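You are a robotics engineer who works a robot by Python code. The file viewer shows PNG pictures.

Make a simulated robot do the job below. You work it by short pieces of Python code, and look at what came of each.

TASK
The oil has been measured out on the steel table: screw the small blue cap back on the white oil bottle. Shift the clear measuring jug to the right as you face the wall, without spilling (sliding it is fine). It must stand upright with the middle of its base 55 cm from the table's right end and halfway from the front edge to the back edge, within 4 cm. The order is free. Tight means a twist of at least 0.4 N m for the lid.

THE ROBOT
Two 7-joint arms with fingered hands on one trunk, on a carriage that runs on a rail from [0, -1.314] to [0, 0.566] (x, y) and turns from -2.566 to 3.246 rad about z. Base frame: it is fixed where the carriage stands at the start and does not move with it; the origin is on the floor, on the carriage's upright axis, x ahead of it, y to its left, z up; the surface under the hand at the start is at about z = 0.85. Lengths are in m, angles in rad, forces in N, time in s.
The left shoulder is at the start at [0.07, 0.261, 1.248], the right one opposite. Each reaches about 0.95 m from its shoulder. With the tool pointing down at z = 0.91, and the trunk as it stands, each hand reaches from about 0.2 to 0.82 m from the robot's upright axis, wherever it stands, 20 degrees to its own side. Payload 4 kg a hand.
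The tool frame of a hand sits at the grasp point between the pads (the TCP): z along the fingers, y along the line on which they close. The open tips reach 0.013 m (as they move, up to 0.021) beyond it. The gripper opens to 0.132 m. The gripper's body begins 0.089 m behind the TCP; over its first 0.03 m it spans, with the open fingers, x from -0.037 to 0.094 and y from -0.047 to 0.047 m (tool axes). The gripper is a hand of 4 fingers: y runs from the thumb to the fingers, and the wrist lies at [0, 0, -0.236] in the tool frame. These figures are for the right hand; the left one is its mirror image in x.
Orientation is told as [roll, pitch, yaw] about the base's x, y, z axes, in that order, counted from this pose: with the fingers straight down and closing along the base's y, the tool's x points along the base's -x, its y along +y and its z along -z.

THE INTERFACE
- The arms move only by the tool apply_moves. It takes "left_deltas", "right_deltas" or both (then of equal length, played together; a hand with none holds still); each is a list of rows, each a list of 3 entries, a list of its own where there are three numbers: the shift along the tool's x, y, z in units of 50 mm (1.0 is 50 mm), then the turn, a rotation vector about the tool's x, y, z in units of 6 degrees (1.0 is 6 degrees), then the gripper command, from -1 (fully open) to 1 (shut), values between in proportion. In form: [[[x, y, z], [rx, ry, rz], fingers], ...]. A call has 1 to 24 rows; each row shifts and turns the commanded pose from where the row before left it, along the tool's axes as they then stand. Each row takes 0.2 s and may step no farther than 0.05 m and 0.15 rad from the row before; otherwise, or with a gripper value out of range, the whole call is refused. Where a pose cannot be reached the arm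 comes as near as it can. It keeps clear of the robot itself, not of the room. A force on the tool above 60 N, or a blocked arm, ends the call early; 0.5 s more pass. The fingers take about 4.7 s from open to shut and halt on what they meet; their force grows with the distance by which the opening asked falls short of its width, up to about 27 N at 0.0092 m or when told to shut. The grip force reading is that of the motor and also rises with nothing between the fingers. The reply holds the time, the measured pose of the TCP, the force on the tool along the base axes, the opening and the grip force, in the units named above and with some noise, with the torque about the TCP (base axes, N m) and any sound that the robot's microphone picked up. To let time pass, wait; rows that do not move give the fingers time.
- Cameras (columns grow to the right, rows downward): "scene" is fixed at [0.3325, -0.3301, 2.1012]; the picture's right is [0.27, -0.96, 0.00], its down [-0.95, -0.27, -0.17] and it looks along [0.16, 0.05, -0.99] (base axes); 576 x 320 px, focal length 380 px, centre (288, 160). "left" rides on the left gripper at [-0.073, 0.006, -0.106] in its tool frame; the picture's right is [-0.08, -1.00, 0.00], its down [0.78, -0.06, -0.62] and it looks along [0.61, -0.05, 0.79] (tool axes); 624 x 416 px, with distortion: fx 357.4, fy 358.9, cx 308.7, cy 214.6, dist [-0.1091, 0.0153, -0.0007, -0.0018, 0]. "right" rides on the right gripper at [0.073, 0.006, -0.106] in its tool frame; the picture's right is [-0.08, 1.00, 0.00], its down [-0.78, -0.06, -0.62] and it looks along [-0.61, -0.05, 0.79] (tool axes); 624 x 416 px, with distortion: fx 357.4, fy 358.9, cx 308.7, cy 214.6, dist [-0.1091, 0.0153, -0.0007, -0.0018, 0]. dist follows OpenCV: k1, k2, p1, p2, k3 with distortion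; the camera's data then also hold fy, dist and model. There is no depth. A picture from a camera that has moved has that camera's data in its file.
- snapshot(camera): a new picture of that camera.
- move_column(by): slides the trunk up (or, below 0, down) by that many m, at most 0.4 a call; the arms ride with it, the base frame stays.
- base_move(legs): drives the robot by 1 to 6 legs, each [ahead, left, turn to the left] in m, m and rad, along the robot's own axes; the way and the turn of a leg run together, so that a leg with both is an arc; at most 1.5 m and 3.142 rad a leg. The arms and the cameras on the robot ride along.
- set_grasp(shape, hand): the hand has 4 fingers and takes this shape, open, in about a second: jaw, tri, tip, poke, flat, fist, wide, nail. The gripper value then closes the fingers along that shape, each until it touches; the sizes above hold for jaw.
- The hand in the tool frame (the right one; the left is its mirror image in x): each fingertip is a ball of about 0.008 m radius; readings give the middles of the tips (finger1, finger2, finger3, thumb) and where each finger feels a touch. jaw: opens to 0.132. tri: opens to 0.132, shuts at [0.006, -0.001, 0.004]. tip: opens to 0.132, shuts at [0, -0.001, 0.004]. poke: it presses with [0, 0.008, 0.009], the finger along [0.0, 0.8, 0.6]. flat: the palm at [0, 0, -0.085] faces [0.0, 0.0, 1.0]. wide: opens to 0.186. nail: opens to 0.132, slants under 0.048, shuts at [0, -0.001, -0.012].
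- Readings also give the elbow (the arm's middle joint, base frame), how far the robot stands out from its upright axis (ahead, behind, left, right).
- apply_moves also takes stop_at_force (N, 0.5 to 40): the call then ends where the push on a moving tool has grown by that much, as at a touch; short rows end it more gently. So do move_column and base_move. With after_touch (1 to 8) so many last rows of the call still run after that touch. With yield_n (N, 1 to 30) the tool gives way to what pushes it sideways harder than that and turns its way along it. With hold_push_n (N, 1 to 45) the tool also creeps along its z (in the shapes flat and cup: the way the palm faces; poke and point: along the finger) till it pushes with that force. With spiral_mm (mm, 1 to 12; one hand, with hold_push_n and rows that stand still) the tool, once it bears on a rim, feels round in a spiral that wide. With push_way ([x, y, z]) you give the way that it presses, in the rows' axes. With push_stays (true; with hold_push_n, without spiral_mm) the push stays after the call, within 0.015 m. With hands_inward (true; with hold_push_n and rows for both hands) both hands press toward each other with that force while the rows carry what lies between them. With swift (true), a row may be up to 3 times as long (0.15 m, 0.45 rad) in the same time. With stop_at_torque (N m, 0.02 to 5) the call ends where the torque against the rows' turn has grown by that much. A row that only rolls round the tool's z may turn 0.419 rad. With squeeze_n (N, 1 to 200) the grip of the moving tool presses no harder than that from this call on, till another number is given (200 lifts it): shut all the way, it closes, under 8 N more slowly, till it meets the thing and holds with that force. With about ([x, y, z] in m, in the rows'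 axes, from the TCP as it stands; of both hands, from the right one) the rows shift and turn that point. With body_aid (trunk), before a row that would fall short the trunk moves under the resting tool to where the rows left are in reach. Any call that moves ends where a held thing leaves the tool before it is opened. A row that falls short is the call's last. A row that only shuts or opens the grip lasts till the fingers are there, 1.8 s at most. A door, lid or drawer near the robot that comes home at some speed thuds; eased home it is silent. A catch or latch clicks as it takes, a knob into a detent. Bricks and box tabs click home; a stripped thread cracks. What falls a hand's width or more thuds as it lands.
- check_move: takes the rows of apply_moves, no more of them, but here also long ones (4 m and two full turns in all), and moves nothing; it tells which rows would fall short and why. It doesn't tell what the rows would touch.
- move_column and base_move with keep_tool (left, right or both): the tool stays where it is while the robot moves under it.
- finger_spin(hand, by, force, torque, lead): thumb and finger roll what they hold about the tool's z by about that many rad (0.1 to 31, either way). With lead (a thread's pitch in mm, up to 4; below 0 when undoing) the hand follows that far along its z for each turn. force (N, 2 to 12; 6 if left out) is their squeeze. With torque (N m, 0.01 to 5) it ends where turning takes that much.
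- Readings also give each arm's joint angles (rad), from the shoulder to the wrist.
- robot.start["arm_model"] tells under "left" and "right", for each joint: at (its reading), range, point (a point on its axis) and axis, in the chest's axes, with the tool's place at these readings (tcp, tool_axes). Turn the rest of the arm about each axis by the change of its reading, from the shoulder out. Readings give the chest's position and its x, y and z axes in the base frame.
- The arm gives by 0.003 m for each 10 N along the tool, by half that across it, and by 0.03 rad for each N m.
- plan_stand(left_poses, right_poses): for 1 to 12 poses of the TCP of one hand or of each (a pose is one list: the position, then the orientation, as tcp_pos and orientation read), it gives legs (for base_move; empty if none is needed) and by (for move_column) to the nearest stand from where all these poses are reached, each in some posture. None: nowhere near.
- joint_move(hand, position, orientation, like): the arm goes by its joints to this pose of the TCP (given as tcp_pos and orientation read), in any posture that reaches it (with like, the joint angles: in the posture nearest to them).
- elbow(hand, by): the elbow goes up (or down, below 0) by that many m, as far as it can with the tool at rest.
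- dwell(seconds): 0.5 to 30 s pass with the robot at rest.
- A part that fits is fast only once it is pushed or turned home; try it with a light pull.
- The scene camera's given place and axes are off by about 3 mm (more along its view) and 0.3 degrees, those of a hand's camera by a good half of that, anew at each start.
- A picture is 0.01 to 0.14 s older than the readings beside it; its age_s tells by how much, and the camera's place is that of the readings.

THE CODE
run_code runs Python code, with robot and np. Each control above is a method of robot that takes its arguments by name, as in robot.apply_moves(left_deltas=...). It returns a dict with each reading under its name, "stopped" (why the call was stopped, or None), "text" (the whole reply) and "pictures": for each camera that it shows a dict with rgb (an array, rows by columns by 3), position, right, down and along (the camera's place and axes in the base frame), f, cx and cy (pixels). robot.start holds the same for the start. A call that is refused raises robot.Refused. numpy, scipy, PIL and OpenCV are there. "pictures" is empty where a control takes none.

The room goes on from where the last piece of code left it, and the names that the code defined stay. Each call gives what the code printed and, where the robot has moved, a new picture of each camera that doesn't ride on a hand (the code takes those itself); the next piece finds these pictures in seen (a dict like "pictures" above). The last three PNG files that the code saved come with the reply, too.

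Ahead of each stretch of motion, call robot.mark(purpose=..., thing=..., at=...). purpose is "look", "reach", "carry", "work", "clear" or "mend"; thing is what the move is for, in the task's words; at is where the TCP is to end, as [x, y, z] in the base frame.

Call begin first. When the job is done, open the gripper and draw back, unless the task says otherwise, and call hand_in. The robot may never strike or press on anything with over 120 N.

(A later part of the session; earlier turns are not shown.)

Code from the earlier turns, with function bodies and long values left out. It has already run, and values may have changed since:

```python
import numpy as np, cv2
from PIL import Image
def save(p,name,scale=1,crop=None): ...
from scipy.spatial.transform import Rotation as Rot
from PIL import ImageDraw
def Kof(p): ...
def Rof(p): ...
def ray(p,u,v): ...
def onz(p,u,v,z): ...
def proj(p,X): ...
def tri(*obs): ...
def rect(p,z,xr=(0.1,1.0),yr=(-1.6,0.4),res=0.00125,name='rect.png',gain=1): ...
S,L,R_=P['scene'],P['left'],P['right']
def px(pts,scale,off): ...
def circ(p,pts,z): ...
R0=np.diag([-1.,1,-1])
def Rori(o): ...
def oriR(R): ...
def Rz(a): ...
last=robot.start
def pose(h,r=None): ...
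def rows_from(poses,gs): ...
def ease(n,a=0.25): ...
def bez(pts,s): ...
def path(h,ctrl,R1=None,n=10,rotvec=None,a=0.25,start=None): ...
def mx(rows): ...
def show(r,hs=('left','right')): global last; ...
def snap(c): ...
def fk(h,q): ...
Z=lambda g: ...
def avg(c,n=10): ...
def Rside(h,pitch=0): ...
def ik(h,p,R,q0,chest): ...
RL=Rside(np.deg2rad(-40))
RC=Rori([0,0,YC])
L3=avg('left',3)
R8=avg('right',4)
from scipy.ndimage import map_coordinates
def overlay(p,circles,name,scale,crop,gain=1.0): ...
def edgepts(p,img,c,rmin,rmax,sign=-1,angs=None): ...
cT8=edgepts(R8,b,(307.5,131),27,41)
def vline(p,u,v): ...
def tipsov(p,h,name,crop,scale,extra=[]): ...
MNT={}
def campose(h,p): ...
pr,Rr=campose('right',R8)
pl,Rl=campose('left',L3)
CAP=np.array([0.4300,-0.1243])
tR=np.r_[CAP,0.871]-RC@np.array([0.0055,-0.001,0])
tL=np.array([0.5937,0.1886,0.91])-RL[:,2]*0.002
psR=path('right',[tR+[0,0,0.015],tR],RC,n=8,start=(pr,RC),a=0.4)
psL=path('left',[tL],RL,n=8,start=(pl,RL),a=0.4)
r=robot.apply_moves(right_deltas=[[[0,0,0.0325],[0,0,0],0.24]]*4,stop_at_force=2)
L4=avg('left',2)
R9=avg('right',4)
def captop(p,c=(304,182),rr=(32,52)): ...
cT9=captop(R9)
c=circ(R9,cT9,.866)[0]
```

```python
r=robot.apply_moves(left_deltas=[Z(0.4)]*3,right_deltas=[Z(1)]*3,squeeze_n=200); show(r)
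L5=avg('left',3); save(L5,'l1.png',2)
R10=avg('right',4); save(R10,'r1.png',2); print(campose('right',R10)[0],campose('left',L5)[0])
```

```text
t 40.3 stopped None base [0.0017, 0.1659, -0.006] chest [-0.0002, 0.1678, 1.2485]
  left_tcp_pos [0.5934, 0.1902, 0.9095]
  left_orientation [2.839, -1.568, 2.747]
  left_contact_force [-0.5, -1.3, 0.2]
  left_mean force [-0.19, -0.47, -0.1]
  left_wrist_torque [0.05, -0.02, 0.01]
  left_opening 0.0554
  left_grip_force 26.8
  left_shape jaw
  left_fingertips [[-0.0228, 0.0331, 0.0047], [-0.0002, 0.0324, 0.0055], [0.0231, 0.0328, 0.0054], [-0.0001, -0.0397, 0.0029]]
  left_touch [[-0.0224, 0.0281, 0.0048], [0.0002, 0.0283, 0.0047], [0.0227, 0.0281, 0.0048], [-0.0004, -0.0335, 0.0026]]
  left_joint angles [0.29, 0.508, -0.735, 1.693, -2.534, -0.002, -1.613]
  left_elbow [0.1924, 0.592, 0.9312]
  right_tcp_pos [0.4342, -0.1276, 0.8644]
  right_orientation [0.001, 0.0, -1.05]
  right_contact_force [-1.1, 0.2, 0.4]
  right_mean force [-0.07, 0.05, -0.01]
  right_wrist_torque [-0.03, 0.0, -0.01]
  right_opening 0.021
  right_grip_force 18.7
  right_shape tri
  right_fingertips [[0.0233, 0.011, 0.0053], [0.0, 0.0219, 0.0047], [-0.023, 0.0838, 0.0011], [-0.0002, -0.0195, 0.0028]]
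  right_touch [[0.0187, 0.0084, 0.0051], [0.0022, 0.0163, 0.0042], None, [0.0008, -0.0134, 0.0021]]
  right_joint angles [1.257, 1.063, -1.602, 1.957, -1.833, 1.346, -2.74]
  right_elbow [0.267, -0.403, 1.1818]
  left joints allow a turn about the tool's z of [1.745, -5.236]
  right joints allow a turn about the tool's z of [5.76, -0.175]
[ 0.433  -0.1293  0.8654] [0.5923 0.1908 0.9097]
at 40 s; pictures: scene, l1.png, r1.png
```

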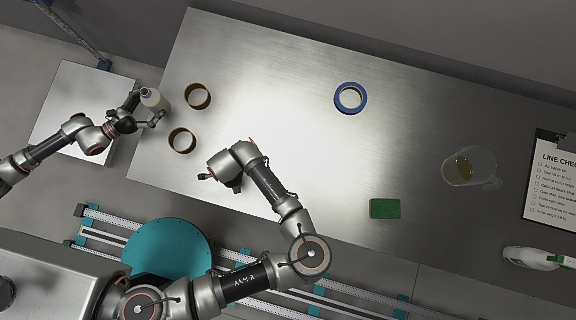

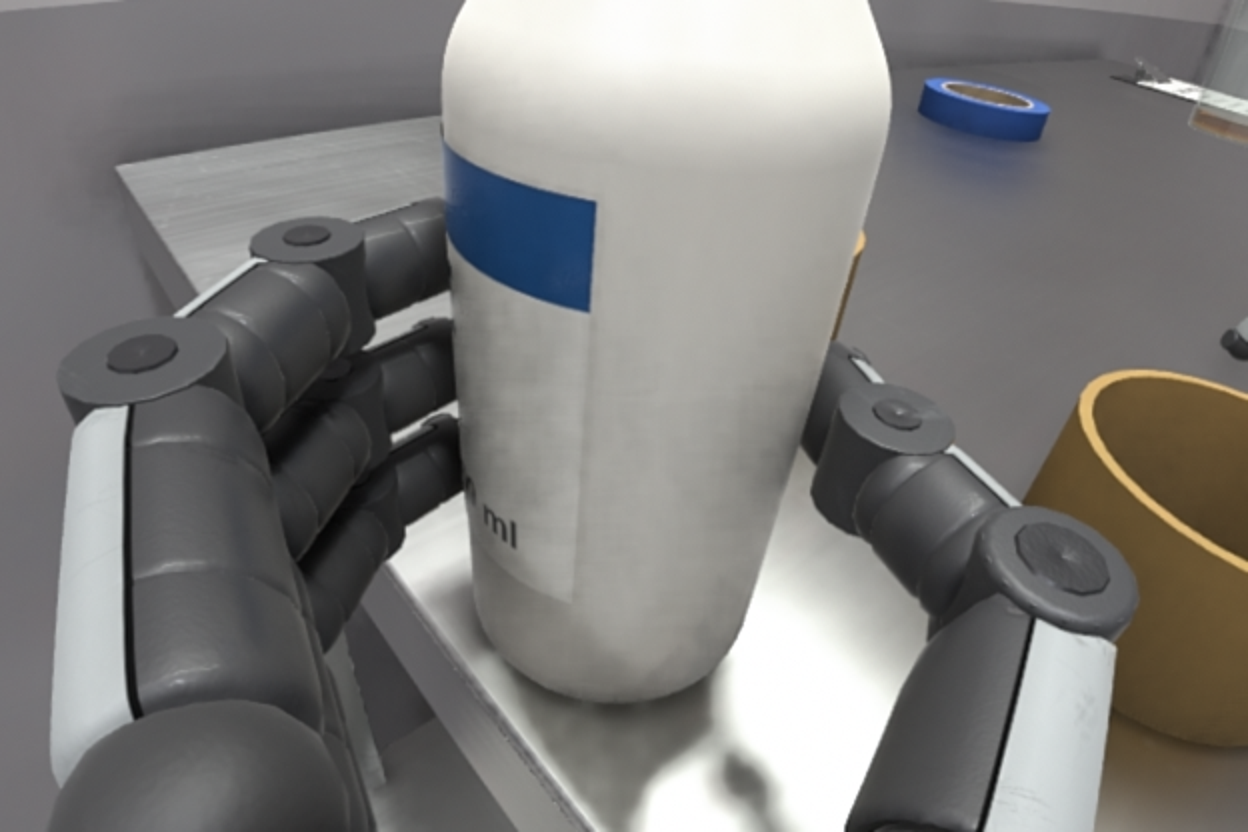

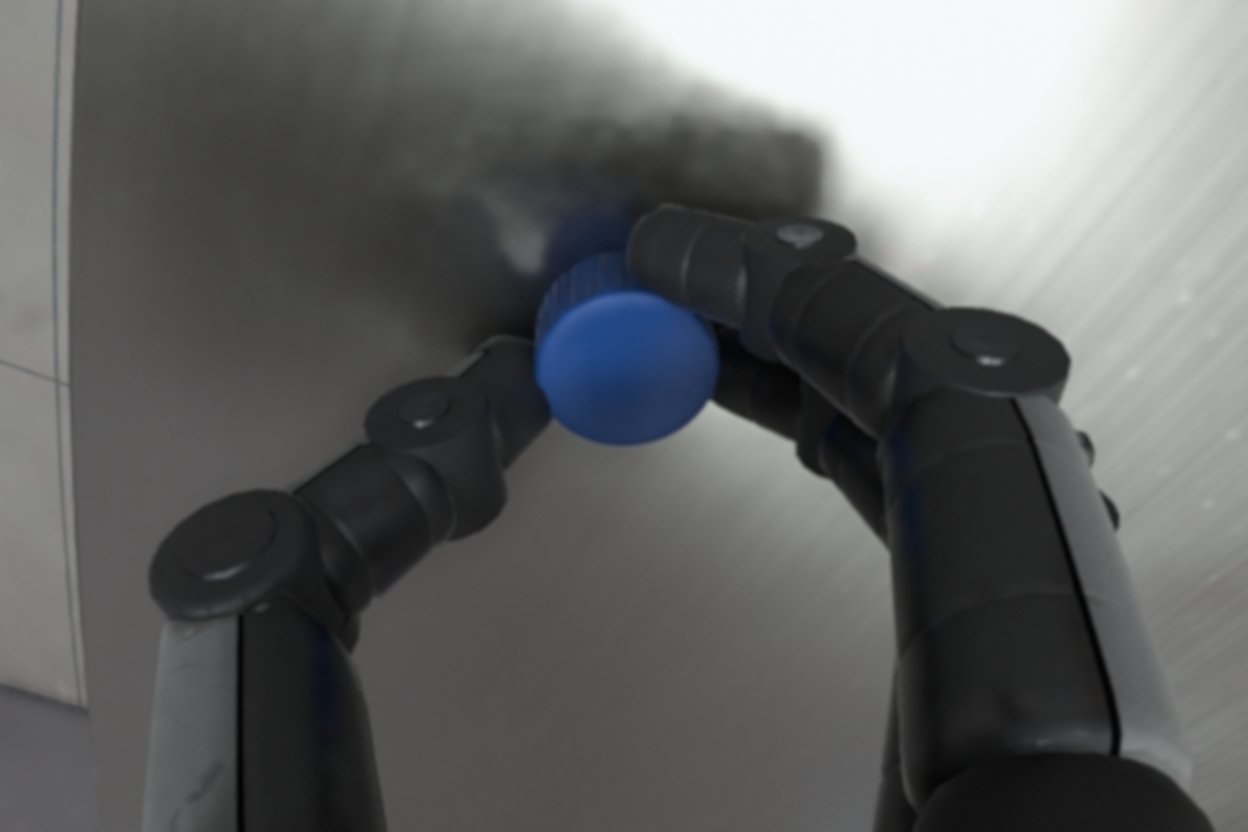

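```python
CT=np.array([0.0048,0.0013,0.0])
NECK=np.array([0.5922,0.1878,1.017])
tR=NECK+[0,0,0.014+0.045]-RC@CT
robot.mark(purpose='carry',thing='small blue cap',at=[float(tR[0]),float(tR[1]),1.025])
pr,_=campose('right',R10)
psR=path('right',[pr+[0,0,0.16],tR+[-0.03,-0.07,0.05],tR],RC,n=17,start=(pr,RC),a=0.35)
rr=rows_from(psR,[1]*17);print(mx(rr)); print(np.array([p for p,_ in psR])[::2])
r=robot.apply_moves(right_deltas=rr); show(r,('right',))
R11=avg('right',6); save(R11,'r1.png',2); save(R11,'r2.png',6,(230,60,400,240)); print(campose('right',R11)[0])
```

```text
(np.float64(0.04737047817594883), np.float64(0.0))
[[ 0.433  -0.1293  0.8654]
 [ 0.4334 -0.1286  0.8799]
 [ 0.4384 -0.1193  0.921 ]
 [ 0.4576 -0.0833  0.9816]
 [ 0.4922 -0.0179  1.0383]
 [ 0.5319  0.058   1.0751]
 [ 0.5671  0.1272  1.0888]
 [ 0.586   0.1663  1.0842]
 [ 0.5928  0.1814  1.0771]]
t 44.1 stopped None base [0.0017, 0.1659, -0.006] chest [0.001, 0.1684, 1.2484]
  left_touch [[-0.0227, 0.0274, 0.0049], [0.0007, 0.0285, 0.0044], [0.0232, 0.0285, 0.0053], [0.0003, -0.0345, 0.0032]]
  right_tcp_pos [0.5939, 0.1824, 1.0764]
  right_orientation [0.0, 0.0, -1.05]
  right_contact_force [0.3, -0.3, -0.8]
  right_wrist_torque [-0.02, 0.0, 0.02]
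  right_opening 0.0215
  right_grip_force 19.0
  right_shape tri
  right_fingertips [[0.0233, 0.0112, 0.0043], [0.0, 0.0219, 0.0047], [-0.0233, 0.0784, 0.004], [-0.0002, -0.0195, 0.0028]]
  right_touch [[0.0192, 0.0079, 0.0043], [0.0018, 0.0165, 0.0039], None, [0.001, -0.0136, 0.0028]]
  right_joint angles [1.639, 0.122, -1.485, 1.114, -1.552, 1.684, -2.669]
  right_elbow [0.4432, -0.1059, 1.273]
  right joints allow a turn about the tool's z of [5.585, -0.175]
[0.5925 0.1839 1.0763]
at 44 s; pictures: scene, r1.png, r2.png
```

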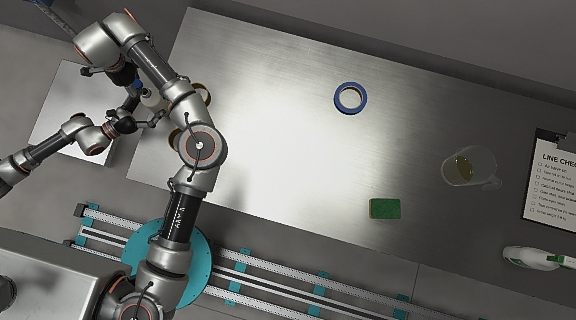

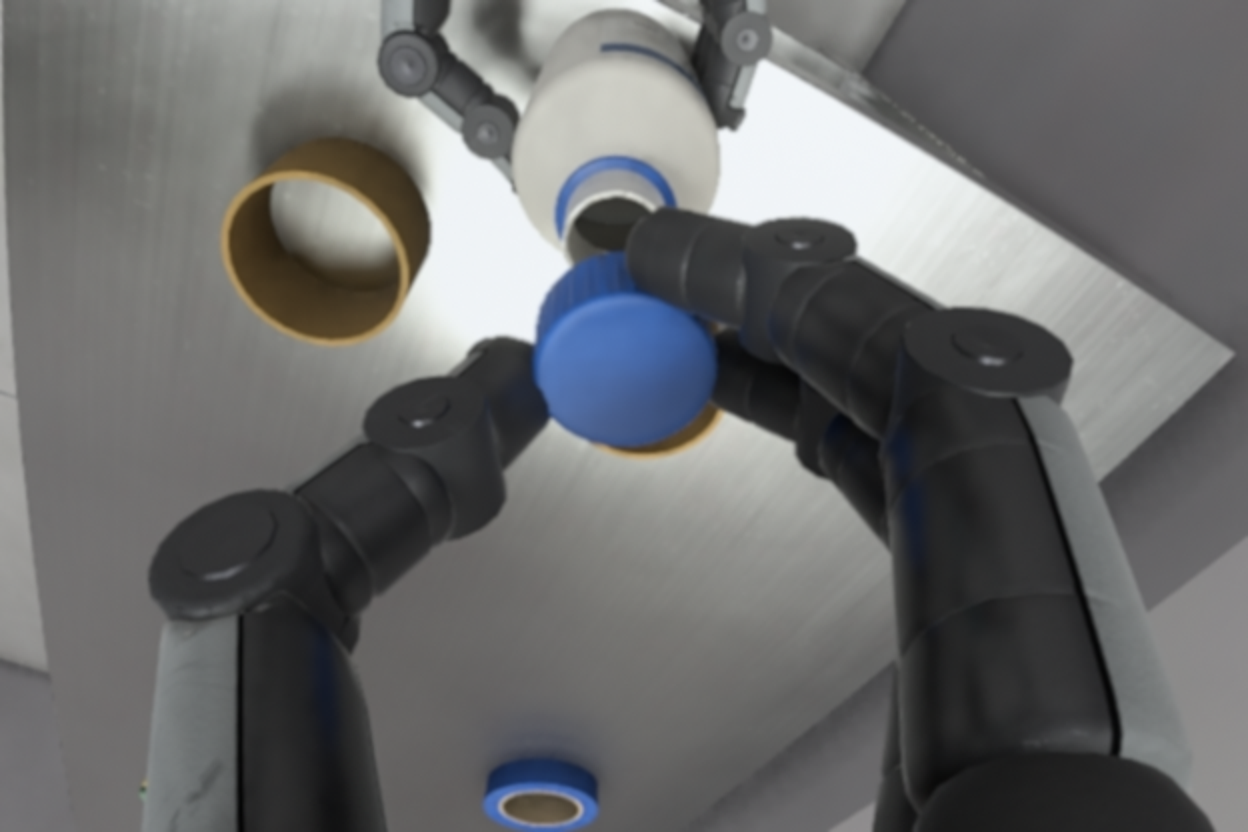

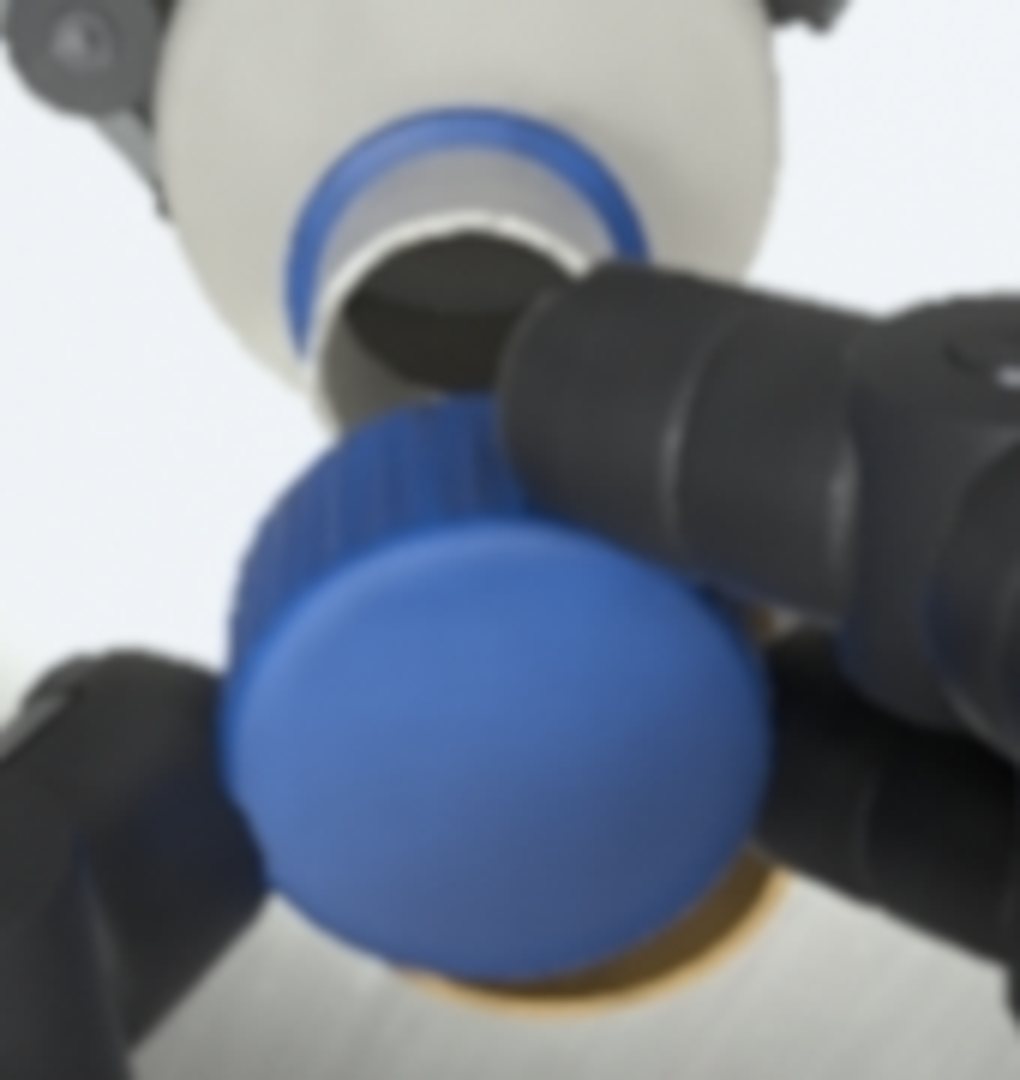

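```python
def strip(ps,name,crop=(255,115,370,235),scale=6,gain=1.6):
    ims=[]
    for p in ps:
        im=Image.fromarray((255*(p['rgb']/255.)**(1/gain)).astype(np.uint8)).crop(crop); im=im.resize((im.width*scale,im.height*scale),Image.BICUBIC); d=ImageDraw.Draw(im)
        for u in range(0,im.width,50):
            for v in range(0,im.height,50): d.point((u,v),fill='red'); d.point((u+1,v),fill='red');d.point((u,v+1),fill='red')
        ims.append(np.array(im))
    Image.fromarray(np.hstack(ims)).save(name)
strip([R10,R11],'r1.png')
neck11=px([(310,400),(307,350),(335,282),(395,230),(470,210),(530,220),(580,255),(330,440)],6,(230,60))
ring11=px([(300,358),(285,290),(305,200),(370,130),(465,105),(560,130),(625,195),(650,255)],6,(230,60))
for z in [1.013,1.015,1.017,1.019]: print(z,circ(R11,neck11,z),circ(R11,ring11,z-0.0175))
def capov(p,c,tilt=(0,0),h=0.0155,rad=0.0158,name='r2.png',extra=[]):
    pos,R=campose('right',p); Rc=R@Rot.from_rotvec([tilt[0],tilt[1],0]).as_matrix(); crop=(250,70,375,235);scale=7
    im=Image.fromarray((255*(p['rgb']/255.)**(1/1.4)).astype(np.uint8)).crop(crop); im=im.resize((im.width*scale,im.height*scale),Image.BICUBIC); d=ImageDraw.Draw(im)
    t=np.linspace(0,2*np.pi,48,endpoint=False)
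    for zz,col in((-h/2,'red'),(h/2,'yellow')):
        uv=proj(p,pos+R@np.array(c)+np.stack([rad*np.cos(t),rad*np.sin(t),np.full_like(t,zz)],1)@Rc.T)
        for u,v in (uv+.5-np.array(crop[:2]))*scale: d.ellipse([u-1.5,v-1.5,u+1.5,v+1.5],fill=col)
    im.save(name)
for p in (R9,R10,R11):
    pos,R=campose('right',p); b=cv2.GaussianBlur(p['f32'][...,2]-p['f32'][...,0],(0,0),0.7)
    pts=edgepts(p,b,(304,182) if p is R9 else (313,184),32,52,angs=np.deg2rad(np.r_[-20:130:10,180,190]))
    cc,e=circ(p,pts,pos[2]+0.002); ct=R.T@(np.r_[cc[:2],pos[2]+0.002]-pos); print(ct,cc,e)
capov(R11,ct+[0,0,0.00775])
```

```text
1.013 (array([0.5921, 0.1841, 0.0136]), np.float64(0.00019218809154322898)) (array([0.5918, 0.1842, 0.0166]), np.float64(0.00014884458256460287))
1.015 (array([0.5918, 0.1849, 0.0135]), np.float64(0.0001899190468210698)) (array([0.5915, 0.1849, 0.0165]), np.float64(0.00014725181011740127))
1.017 (array([0.5914, 0.1857, 0.0133]), np.float64(0.00018765000209261355)) (array([0.5912, 0.1856, 0.0163]), np.float64(0.00014565903767151459))
1.019 (array([0.591 , 0.1865, 0.0131]), np.float64(0.00018538095736141819)) (array([0.5908, 0.1863, 0.0161]), np.float64(0.00014406626522172825))
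[ 0.0053 -0.0014 -0.002 ] [ 0.4293 -0.1252  0.0157] 0.0002741248111704543
[ 0.0045  0.0018 -0.002 ] [ 0.4324 -0.1245  0.016 ] 0.0003500121811258229
[ 0.0042  0.0016 -0.002 ] [0.5917 0.1883 0.0161] 0.00026860285895025787
at 44 s; pictures: r1.png, r2.png
```

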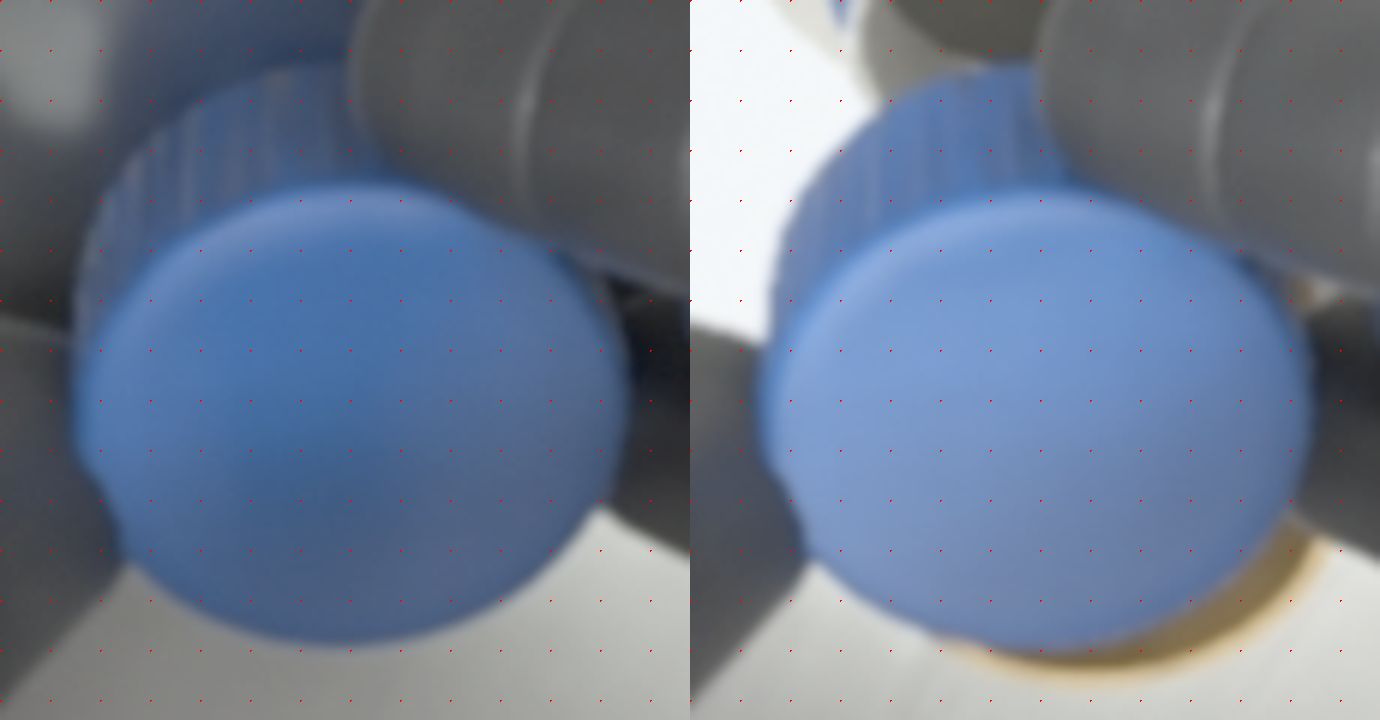

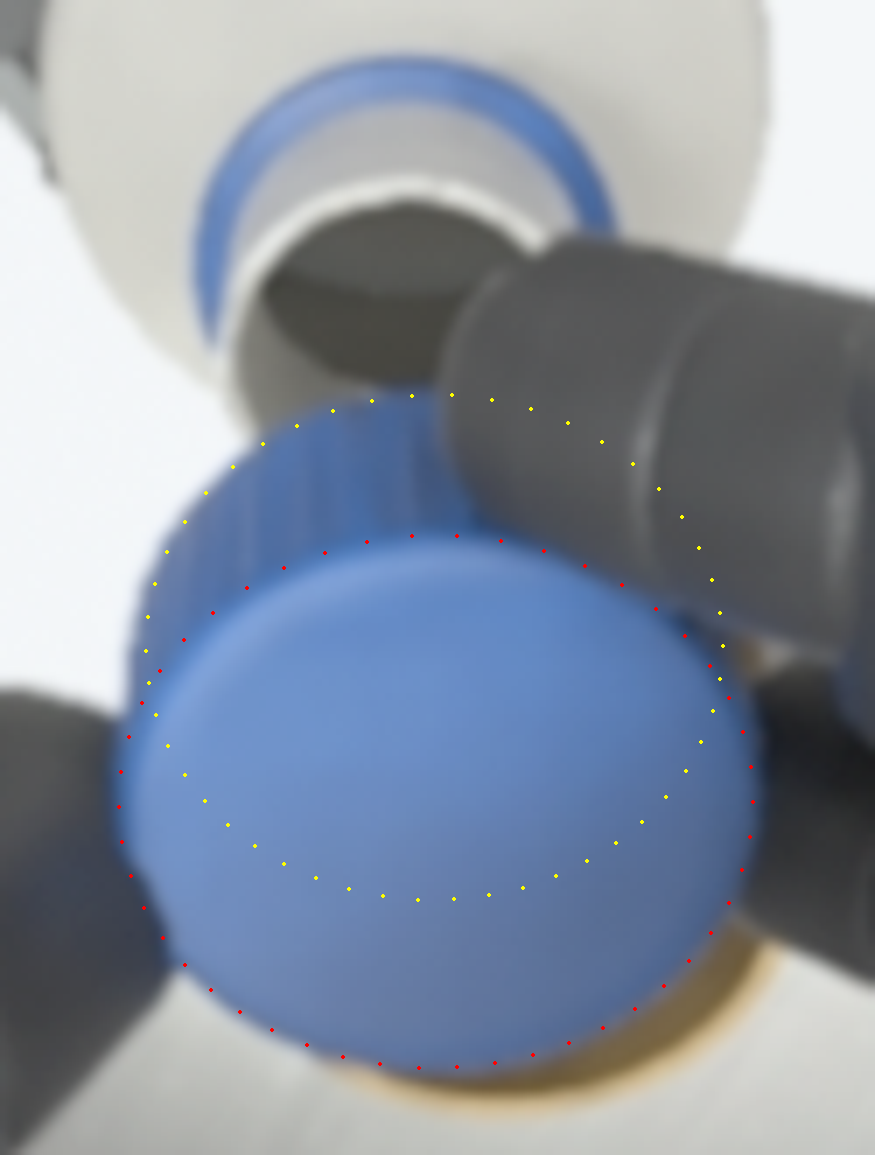

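```python
def ribtilt(p,c,h=0.0155,rad=0.0158,angs=(-62,-8)):
    pos,R=campose('right',p); g=p['f32'].sum(2); out=[]
    t=np.deg2rad(np.arange(*angs,0.5)); zs=np.linspace(-0.0035,0.0055,14)
    for tx in np.arange(-6,8.1,0.5):
        Rc=R@Rot.from_rotvec([np.deg2rad(tx),0,0]).as_matrix(); M=[]
        for zz in zs:
            uv=proj(p,pos+R@np.array(c)+np.stack([rad*np.cos(t),rad*np.sin(t),np.full_like(t,zz)],1)@Rc.T)
            s=map_coordinates(g,[uv[:,1],uv[:,0]],order=3); s=s-cv2.GaussianBlur(s[None].astype(np.float32),(0,0),8)[0]; M.append(s)
        out.append((tx,np.var(np.mean(M,0)[8:-8])))
    out=np.array(out); return out[np.argmax(out[:,1]),0],out[::2,1].round(1)
R11b=avg('right',16)
print(ribtilt(R9,[0.0053,-0.0014,0.0057],angs=(-50,50)))
print(ribtilt(R9,[0.0053,-0.0014,0.0057]))
print(ribtilt(R10,[0.0045,0.0016,0.0057]))
print(ribtilt(R11b,[0.0042,0.0014,0.0057]))
print(oriR(campose('right',R11b)[1]),campose('right',R11b)[0])
capov(R11b,[0.0047,0.0013,0.0050],tilt=(np.deg2rad(2.2),np.deg2rad(0.7)),rad=0.0159)
```

```text
(np.float64(-0.5), array([ 5.7,  6.8,  8. ,  9.1, 10. , 10.5, 10.6, 10.2,  9.6,  8.6,  7.6,  6.6,  5.6,  4.9,  4.2]))
(np.float64(-1.0), array([ 6.5,  8.2,  9.9, 11.3, 12.2, 12.5, 11.9, 10.6,  8.8,  7. ,  5.4,  4.1,  3.4,  3.1,  3. ]))
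(np.float64(2.0), array([ 7.4,  8.9, 10.7, 12.7, 14.8, 16.9, 18.6, 19.7, 20.1, 19.6, 18.3, 16.3, 14. , 11.6,  9.5]))
(np.float64(3.0), array([ 2.8,  4.1,  5.8,  8. , 10.3, 12.7, 15. , 16.9, 18.2, 18.6, 18.3, 17.4, 15.9, 14.4, 12.9]))
[ 0.0013  0.0004 -1.0518] [0.5925 0.1839 1.0763]
at 44 s; pictures: r2.png
```

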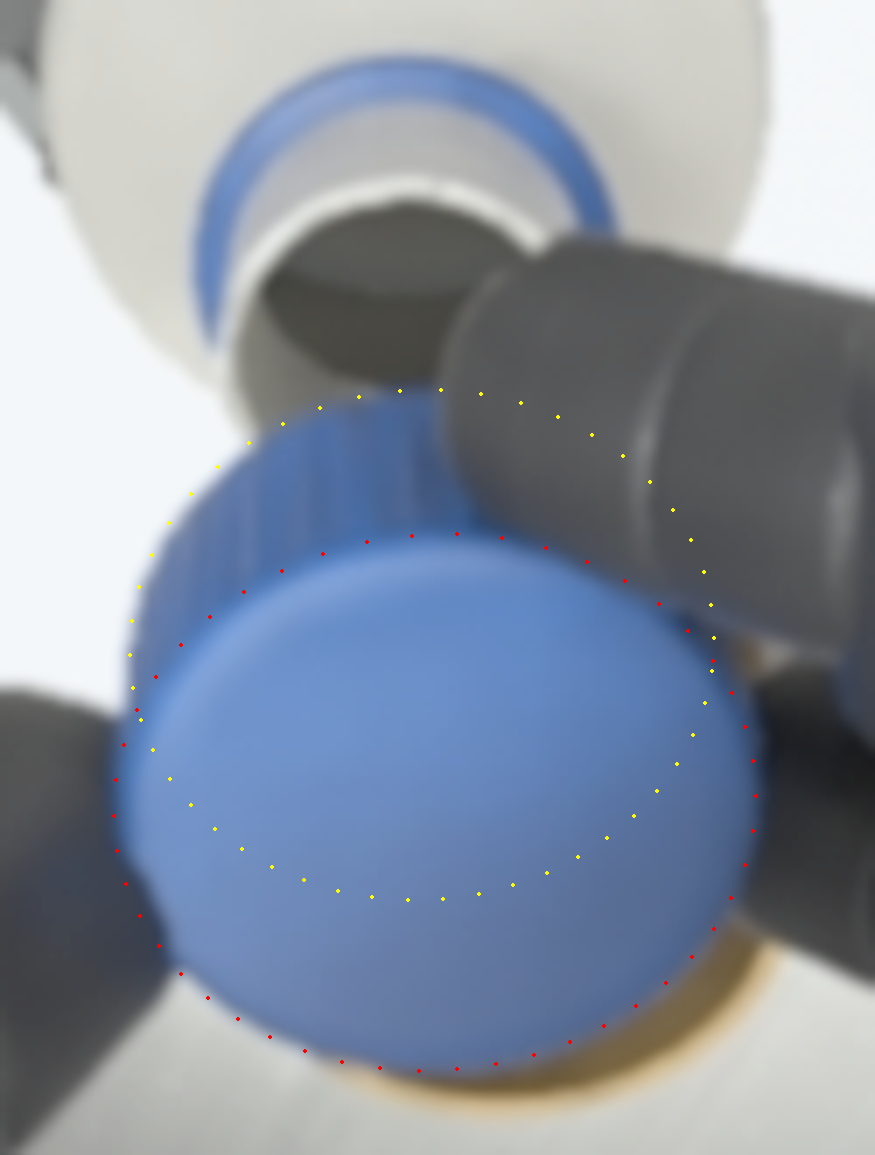

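```python
CT=np.array([0.0047,0.0013,0.005]); TILT=np.deg2rad([3,0.5,0]); Rtl=Rot.from_rotvec(TILT).as_matrix(); AX=Rtl[:,2]
NECK=np.array([0.5912,0.1860,1.018])
pr,Rr=campose('right',R11b)
Rt=RC@Rtl.T; tR=NECK+[0,0,0.0078+0.006]-Rt@CT
psR=path('right',[tR+[0,0,0.015],tR],Rt,n=6,start=(pr,Rr),a=0.4)
r=robot.apply_moves(right_deltas=rows_from(psR,[1]*6)); show(r,('right',))
R12=avg('right',8); save(R12,'r1.png',6,(230,60,400,240)); pr,Rr=campose('right',R12); print(pr,tR,pr+Rr@CT,Rr@AX)
capov(R12,CT,tilt=TILT,rad=0.0159)
```

```text
t 45.5 stopped None base [0.0017, 0.1659, -0.006] chest [0.001, 0.1684, 1.2484]
  left_touch [[-0.0226, 0.0279, 0.0048], [-0.0002, 0.0282, 0.0052], [0.0229, 0.0282, 0.005], [-0.0002, -0.0338, 0.0031]]
  right_tcp_pos [0.5933, 0.182, 1.0363]
  right_orientation [0.05, -0.006, -1.043]
  right_contact_force [-0.1, -1.1, -0.4]
  right_wrist_torque [0.01, 0.01, 0.06]
  right_opening 0.0215
  right_grip_force 18.9
  right_shape tri
  right_fingertips [[0.0233, 0.0112, 0.0043], [0.0, 0.0219, 0.0047], [-0.0233, 0.0784, 0.004], [-0.0002, -0.0195, 0.0028]]
  right_touch [[0.0196, 0.0082, 0.0039], [0.0022, 0.0174, 0.0048], None, [0.001, -0.0138, 0.0029]]
  right_joint angles [1.587, 0.161, -1.51, 1.197, -1.611, 1.595, -2.635]
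  right_elbow [0.4408, -0.1232, 1.2545]
  right joints allow a turn about the tool's z of [5.585, -0.349]
[0.593  0.181  1.0384] [0.5922 0.1812 1.0368] [0.592  0.1858 1.0334] [-0.0034  0.0013 -1.    ]
at 46 s; pictures: scene, r1.png, r2.png
```

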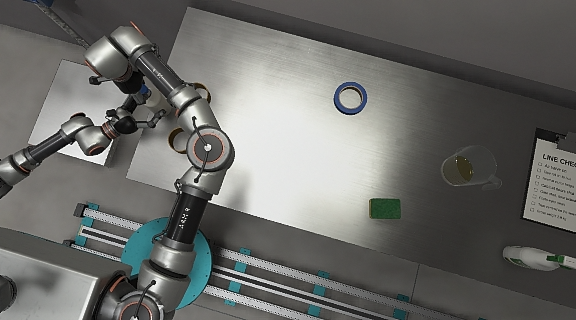

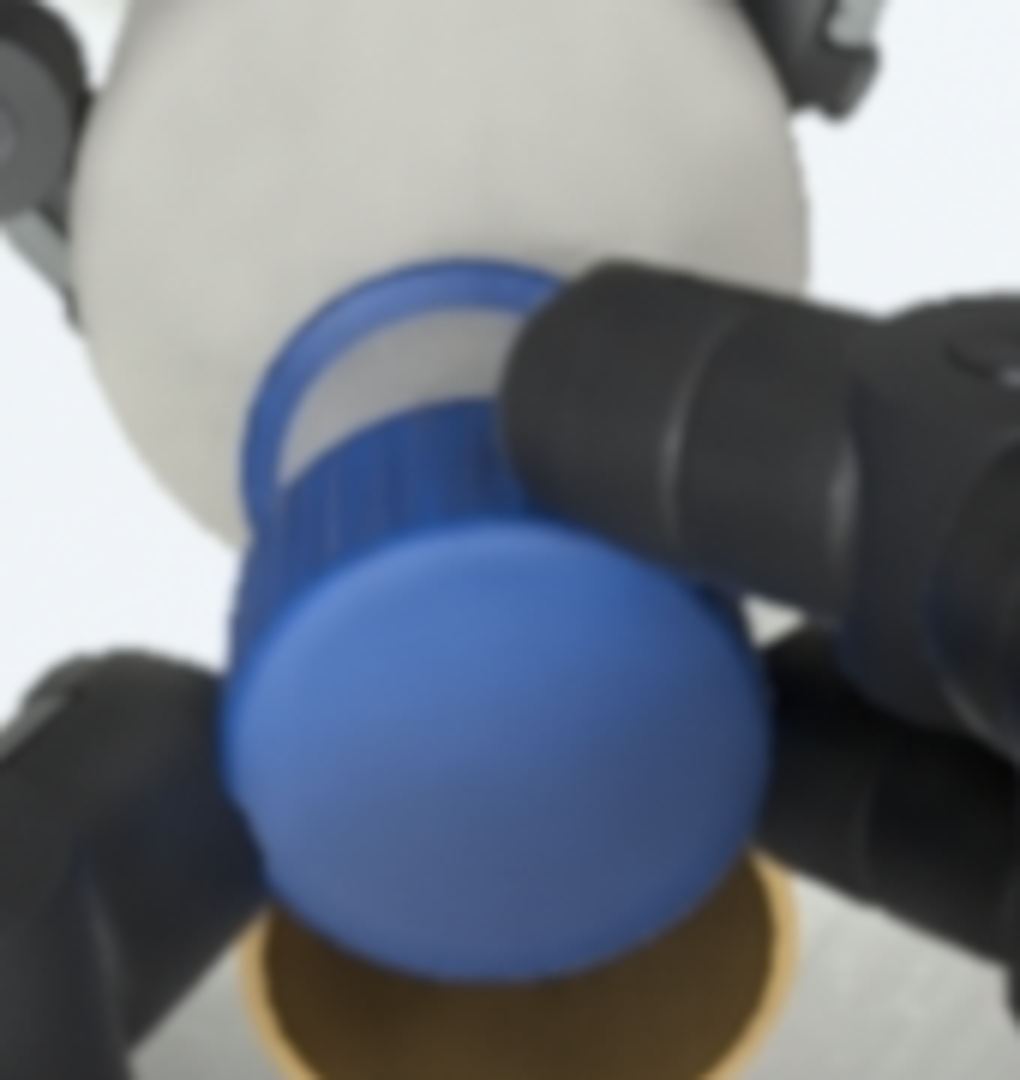

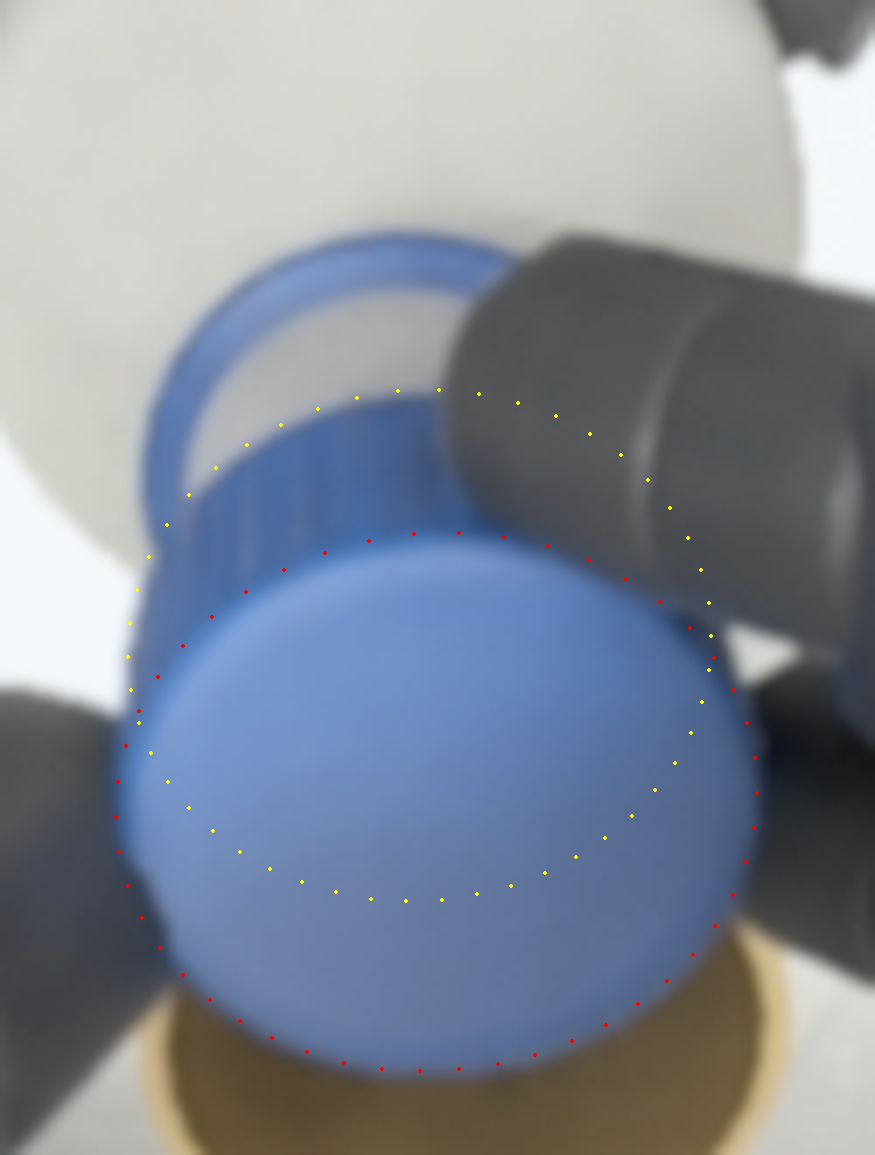

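```python
ring12=px([(248,525),(239,465),(255,390),(300,325),(380,272),(465,256),(540,268),(568,278)],6,(230,60))
for z in [0.996,0.998,1.0,1.002,1.004]: print(z,circ(R12,ring12,z),circ(R11,ring11,z)[0])
print(pr+Rr@CT)
```

```text
0.996 (array([0.594 , 0.1825, 0.017 ]), np.float64(5.100612340984412e-05)) [0.5917 0.1844 0.0166]
0.998 (array([0.5934, 0.1833, 0.0168]), np.float64(5.031778158540168e-05)) [0.5914 0.1851 0.0164]
1.0 (array([0.5929, 0.1842, 0.0166]), np.float64(4.9629439762034766e-05)) [0.5911 0.1858 0.0162]
1.002 (array([0.5924, 0.185 , 0.0163]), np.float64(4.8941097938976635e-05)) [0.5907 0.1865 0.0161]
1.004 (array([0.5919, 0.1859, 0.0161]), np.float64(4.8252756122697804e-05)) [0.5904 0.1872 0.0159]
[0.592  0.1858 1.0334]
at 46 s; pictures: none, as the robot has not moved
```

```python
def wrow(d,R,g=1,w=(0,0,0)): return [(R.T@np.array(d)/0.05).tolist(),(R.T@np.array(w,float)/np.deg2rad(6)).tolist(),g]
rows=[wrow([0.0002,-0.0005,-0.003],Rr)]+[wrow([0,0,-0.002],Rr)]*10
r=robot.apply_moves(right_deltas=rows,stop_at_force=3); show(r)
R13=avg('right',8); pr,Rr=campose('right',R13); print(pr,pr+Rr@CT,Rr@AX)
capov(R13,CT,tilt=TILT,rad=0.0159)
```

```text
t 47.9 stopped stopped in row 9 (right hand): the force on the tool changed by as much as was asked; the commanded pose now lies on the row's line, as far along as the tool got base [0.0017, 0.1659, -0.006] chest [0.0009, 0.1683, 1.2484]
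  left_tcp_pos [0.5933, 0.1902, 0.9095]
  left_orientation [2.782, -1.567, 2.802]
  left_contact_force [0.1, 0.1, 0.4]
  left_wrist_torque [-0.02, 0.02, 0.02]
  left_opening 0.0554
  left_grip_force 26.9
  left_shape jaw
  left_fingertips [[-0.0228, 0.0331, 0.0047], [-0.0002, 0.0324, 0.0055], [0.0231, 0.0328, 0.0054], [-0.0001, -0.0397, 0.0029]]
  left_touch [[-0.0231, 0.0278, 0.0048], [-0.0004, 0.028, 0.005], [0.0228, 0.0283, 0.0058], [0.0002, -0.0339, 0.0027]]
  left_joint angles [0.288, 0.506, -0.733, 1.696, -2.534, 0.002, -1.614]
  left_elbow [0.1872, 0.5915, 0.9317]
  right_tcp_pos [0.5916, 0.1812, 1.023]
  right_orientation [0.05, -0.005, -1.045]
  right_contact_force [0.5, 0.2, 0.6]
  right_wrist_torque [-0.01, 0.02, -0.01]
  right_opening 0.022
  right_grip_force 22.8
  right_shape tri
  right_fingertips [[0.0233, 0.0112, 0.0043], [0.0, 0.0219, 0.0047], [-0.0233, 0.0784, 0.004], [-0.0002, -0.0195, 0.0028]]
  right_touch [[0.019, 0.0074, 0.0039], [0.0019, 0.0166, 0.0045], None, [0.0019, -0.0132, 0.0036]]
  right_joint angles [1.566, 0.164, -1.52, 1.201, -1.623, 1.576, -2.634]
  right_elbow [0.4408, -0.1203, 1.2439]
  right joints allow a turn about the tool's z of [5.585, -0.349]
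  stopped in row 9 (right hand) the force on the tool changed by as much as was asked; the commanded pose now lies on the row's line, as far along as the tool got
[0.5937 0.1796 1.023 ] [0.5927 0.1844 1.018 ] [-0.0023 -0.001  -1.    ]
at 48 s; pictures: scene, r2.png
```

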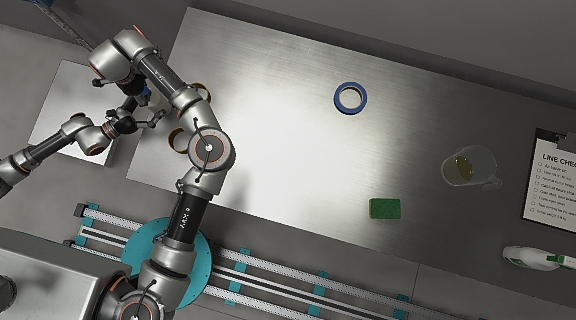

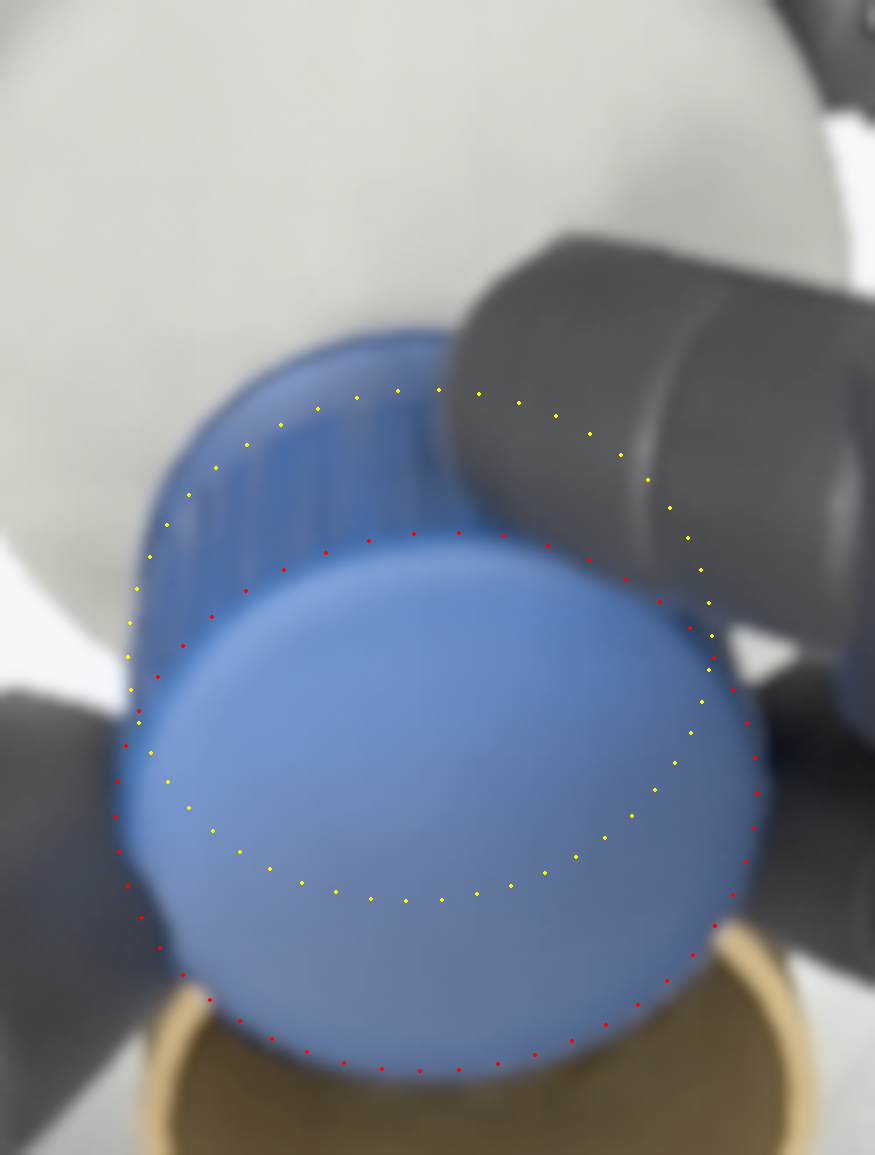

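```python
robot.mark(purpose='work',thing='small blue cap',at=[0.592,0.186,1.02])
def turn(ang,n,tq,push=3,g=1):
    rows=[[[0,0,0],(AX*ang/n/np.deg2rad(6)).tolist(),g]]*n
    kw=dict(hold_push_n=push) if push else {}
    return robot.apply_moves(right_deltas=rows,about=CT.tolist(),stop_at_torque=tq,**kw)
r=turn(2.6,18,0.35); show(r)
R14=avg('right',8); pr,Rr=campose('right',R14); print(pr,pr+Rr@CT,Rr@AX)
capov(R14,CT,tilt=TILT,rad=0.0159); save(R14,'r1.png',2)
L6=avg('left',2); save(L6,'l1.png',2)
```

```text
t 52.0 stopped None base [0.0017, 0.1659, -0.006] chest [0.0008, 0.1684, 1.2485]
  left_tcp_pos [0.5932, 0.19, 0.9095]
  left_orientation [2.647, -1.568, 2.936]
  left_contact_force [-0.6, -1.8, 1.3]
  left_wrist_torque [0.01, -0.02, -0.02]
  left_opening 0.0554
  left_grip_force 26.8
  left_shape jaw
  left_fingertips [[-0.0228, 0.0331, 0.0047], [-0.0002, 0.0324, 0.0055], [0.0231, 0.0328, 0.0054], [-0.0001, -0.0397, 0.0029]]
  left_touch [[-0.023, 0.0279, 0.0059], [0.0001, 0.0278, 0.0052], [0.0232, 0.0276, 0.0061], [0.0001, -0.0341, 0.0031]]
  left_joint angles [0.29, 0.508, -0.735, 1.695, -2.534, 0.002, -1.613]
  left_elbow [0.1872, 0.5915, 0.9317]
  right_tcp_pos [0.5883, 0.1908, 1.0188]
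  right_orientation [0.047, -0.006, 2.639]
  right_contact_force [1.2, 0.2, 2.8]
  right_wrist_torque [0.01, -0.03, -0.03]
  right_opening 0.0214
  right_grip_force 26.8
  right_shape tri
  right_fingertips [[0.0228, 0.0098, 0.0045], [-0.0011, 0.0225, 0.004], [-0.0233, 0.0784, 0.004], [-0.0002, -0.0195, 0.0028]]
  right_touch [[0.0195, 0.0078, 0.0048], [0.002, 0.0162, 0.004], None, [0.0011, -0.0134, 0.0029]]
  right_joint angles [1.552, 0.087, -1.504, 1.084, -1.616, 1.667, -0.075]
  right_elbow [0.4419, -0.0967, 1.2403]
  right joints allow a turn about the tool's z of [3.142, -2.793]
[0.5899 0.1896 1.0197] [0.5932 0.186  1.0147] [ 0.0039  0.0018 -1.    ]
at 52 s; pictures: scene, r2.png, r1.png, l1.png
```

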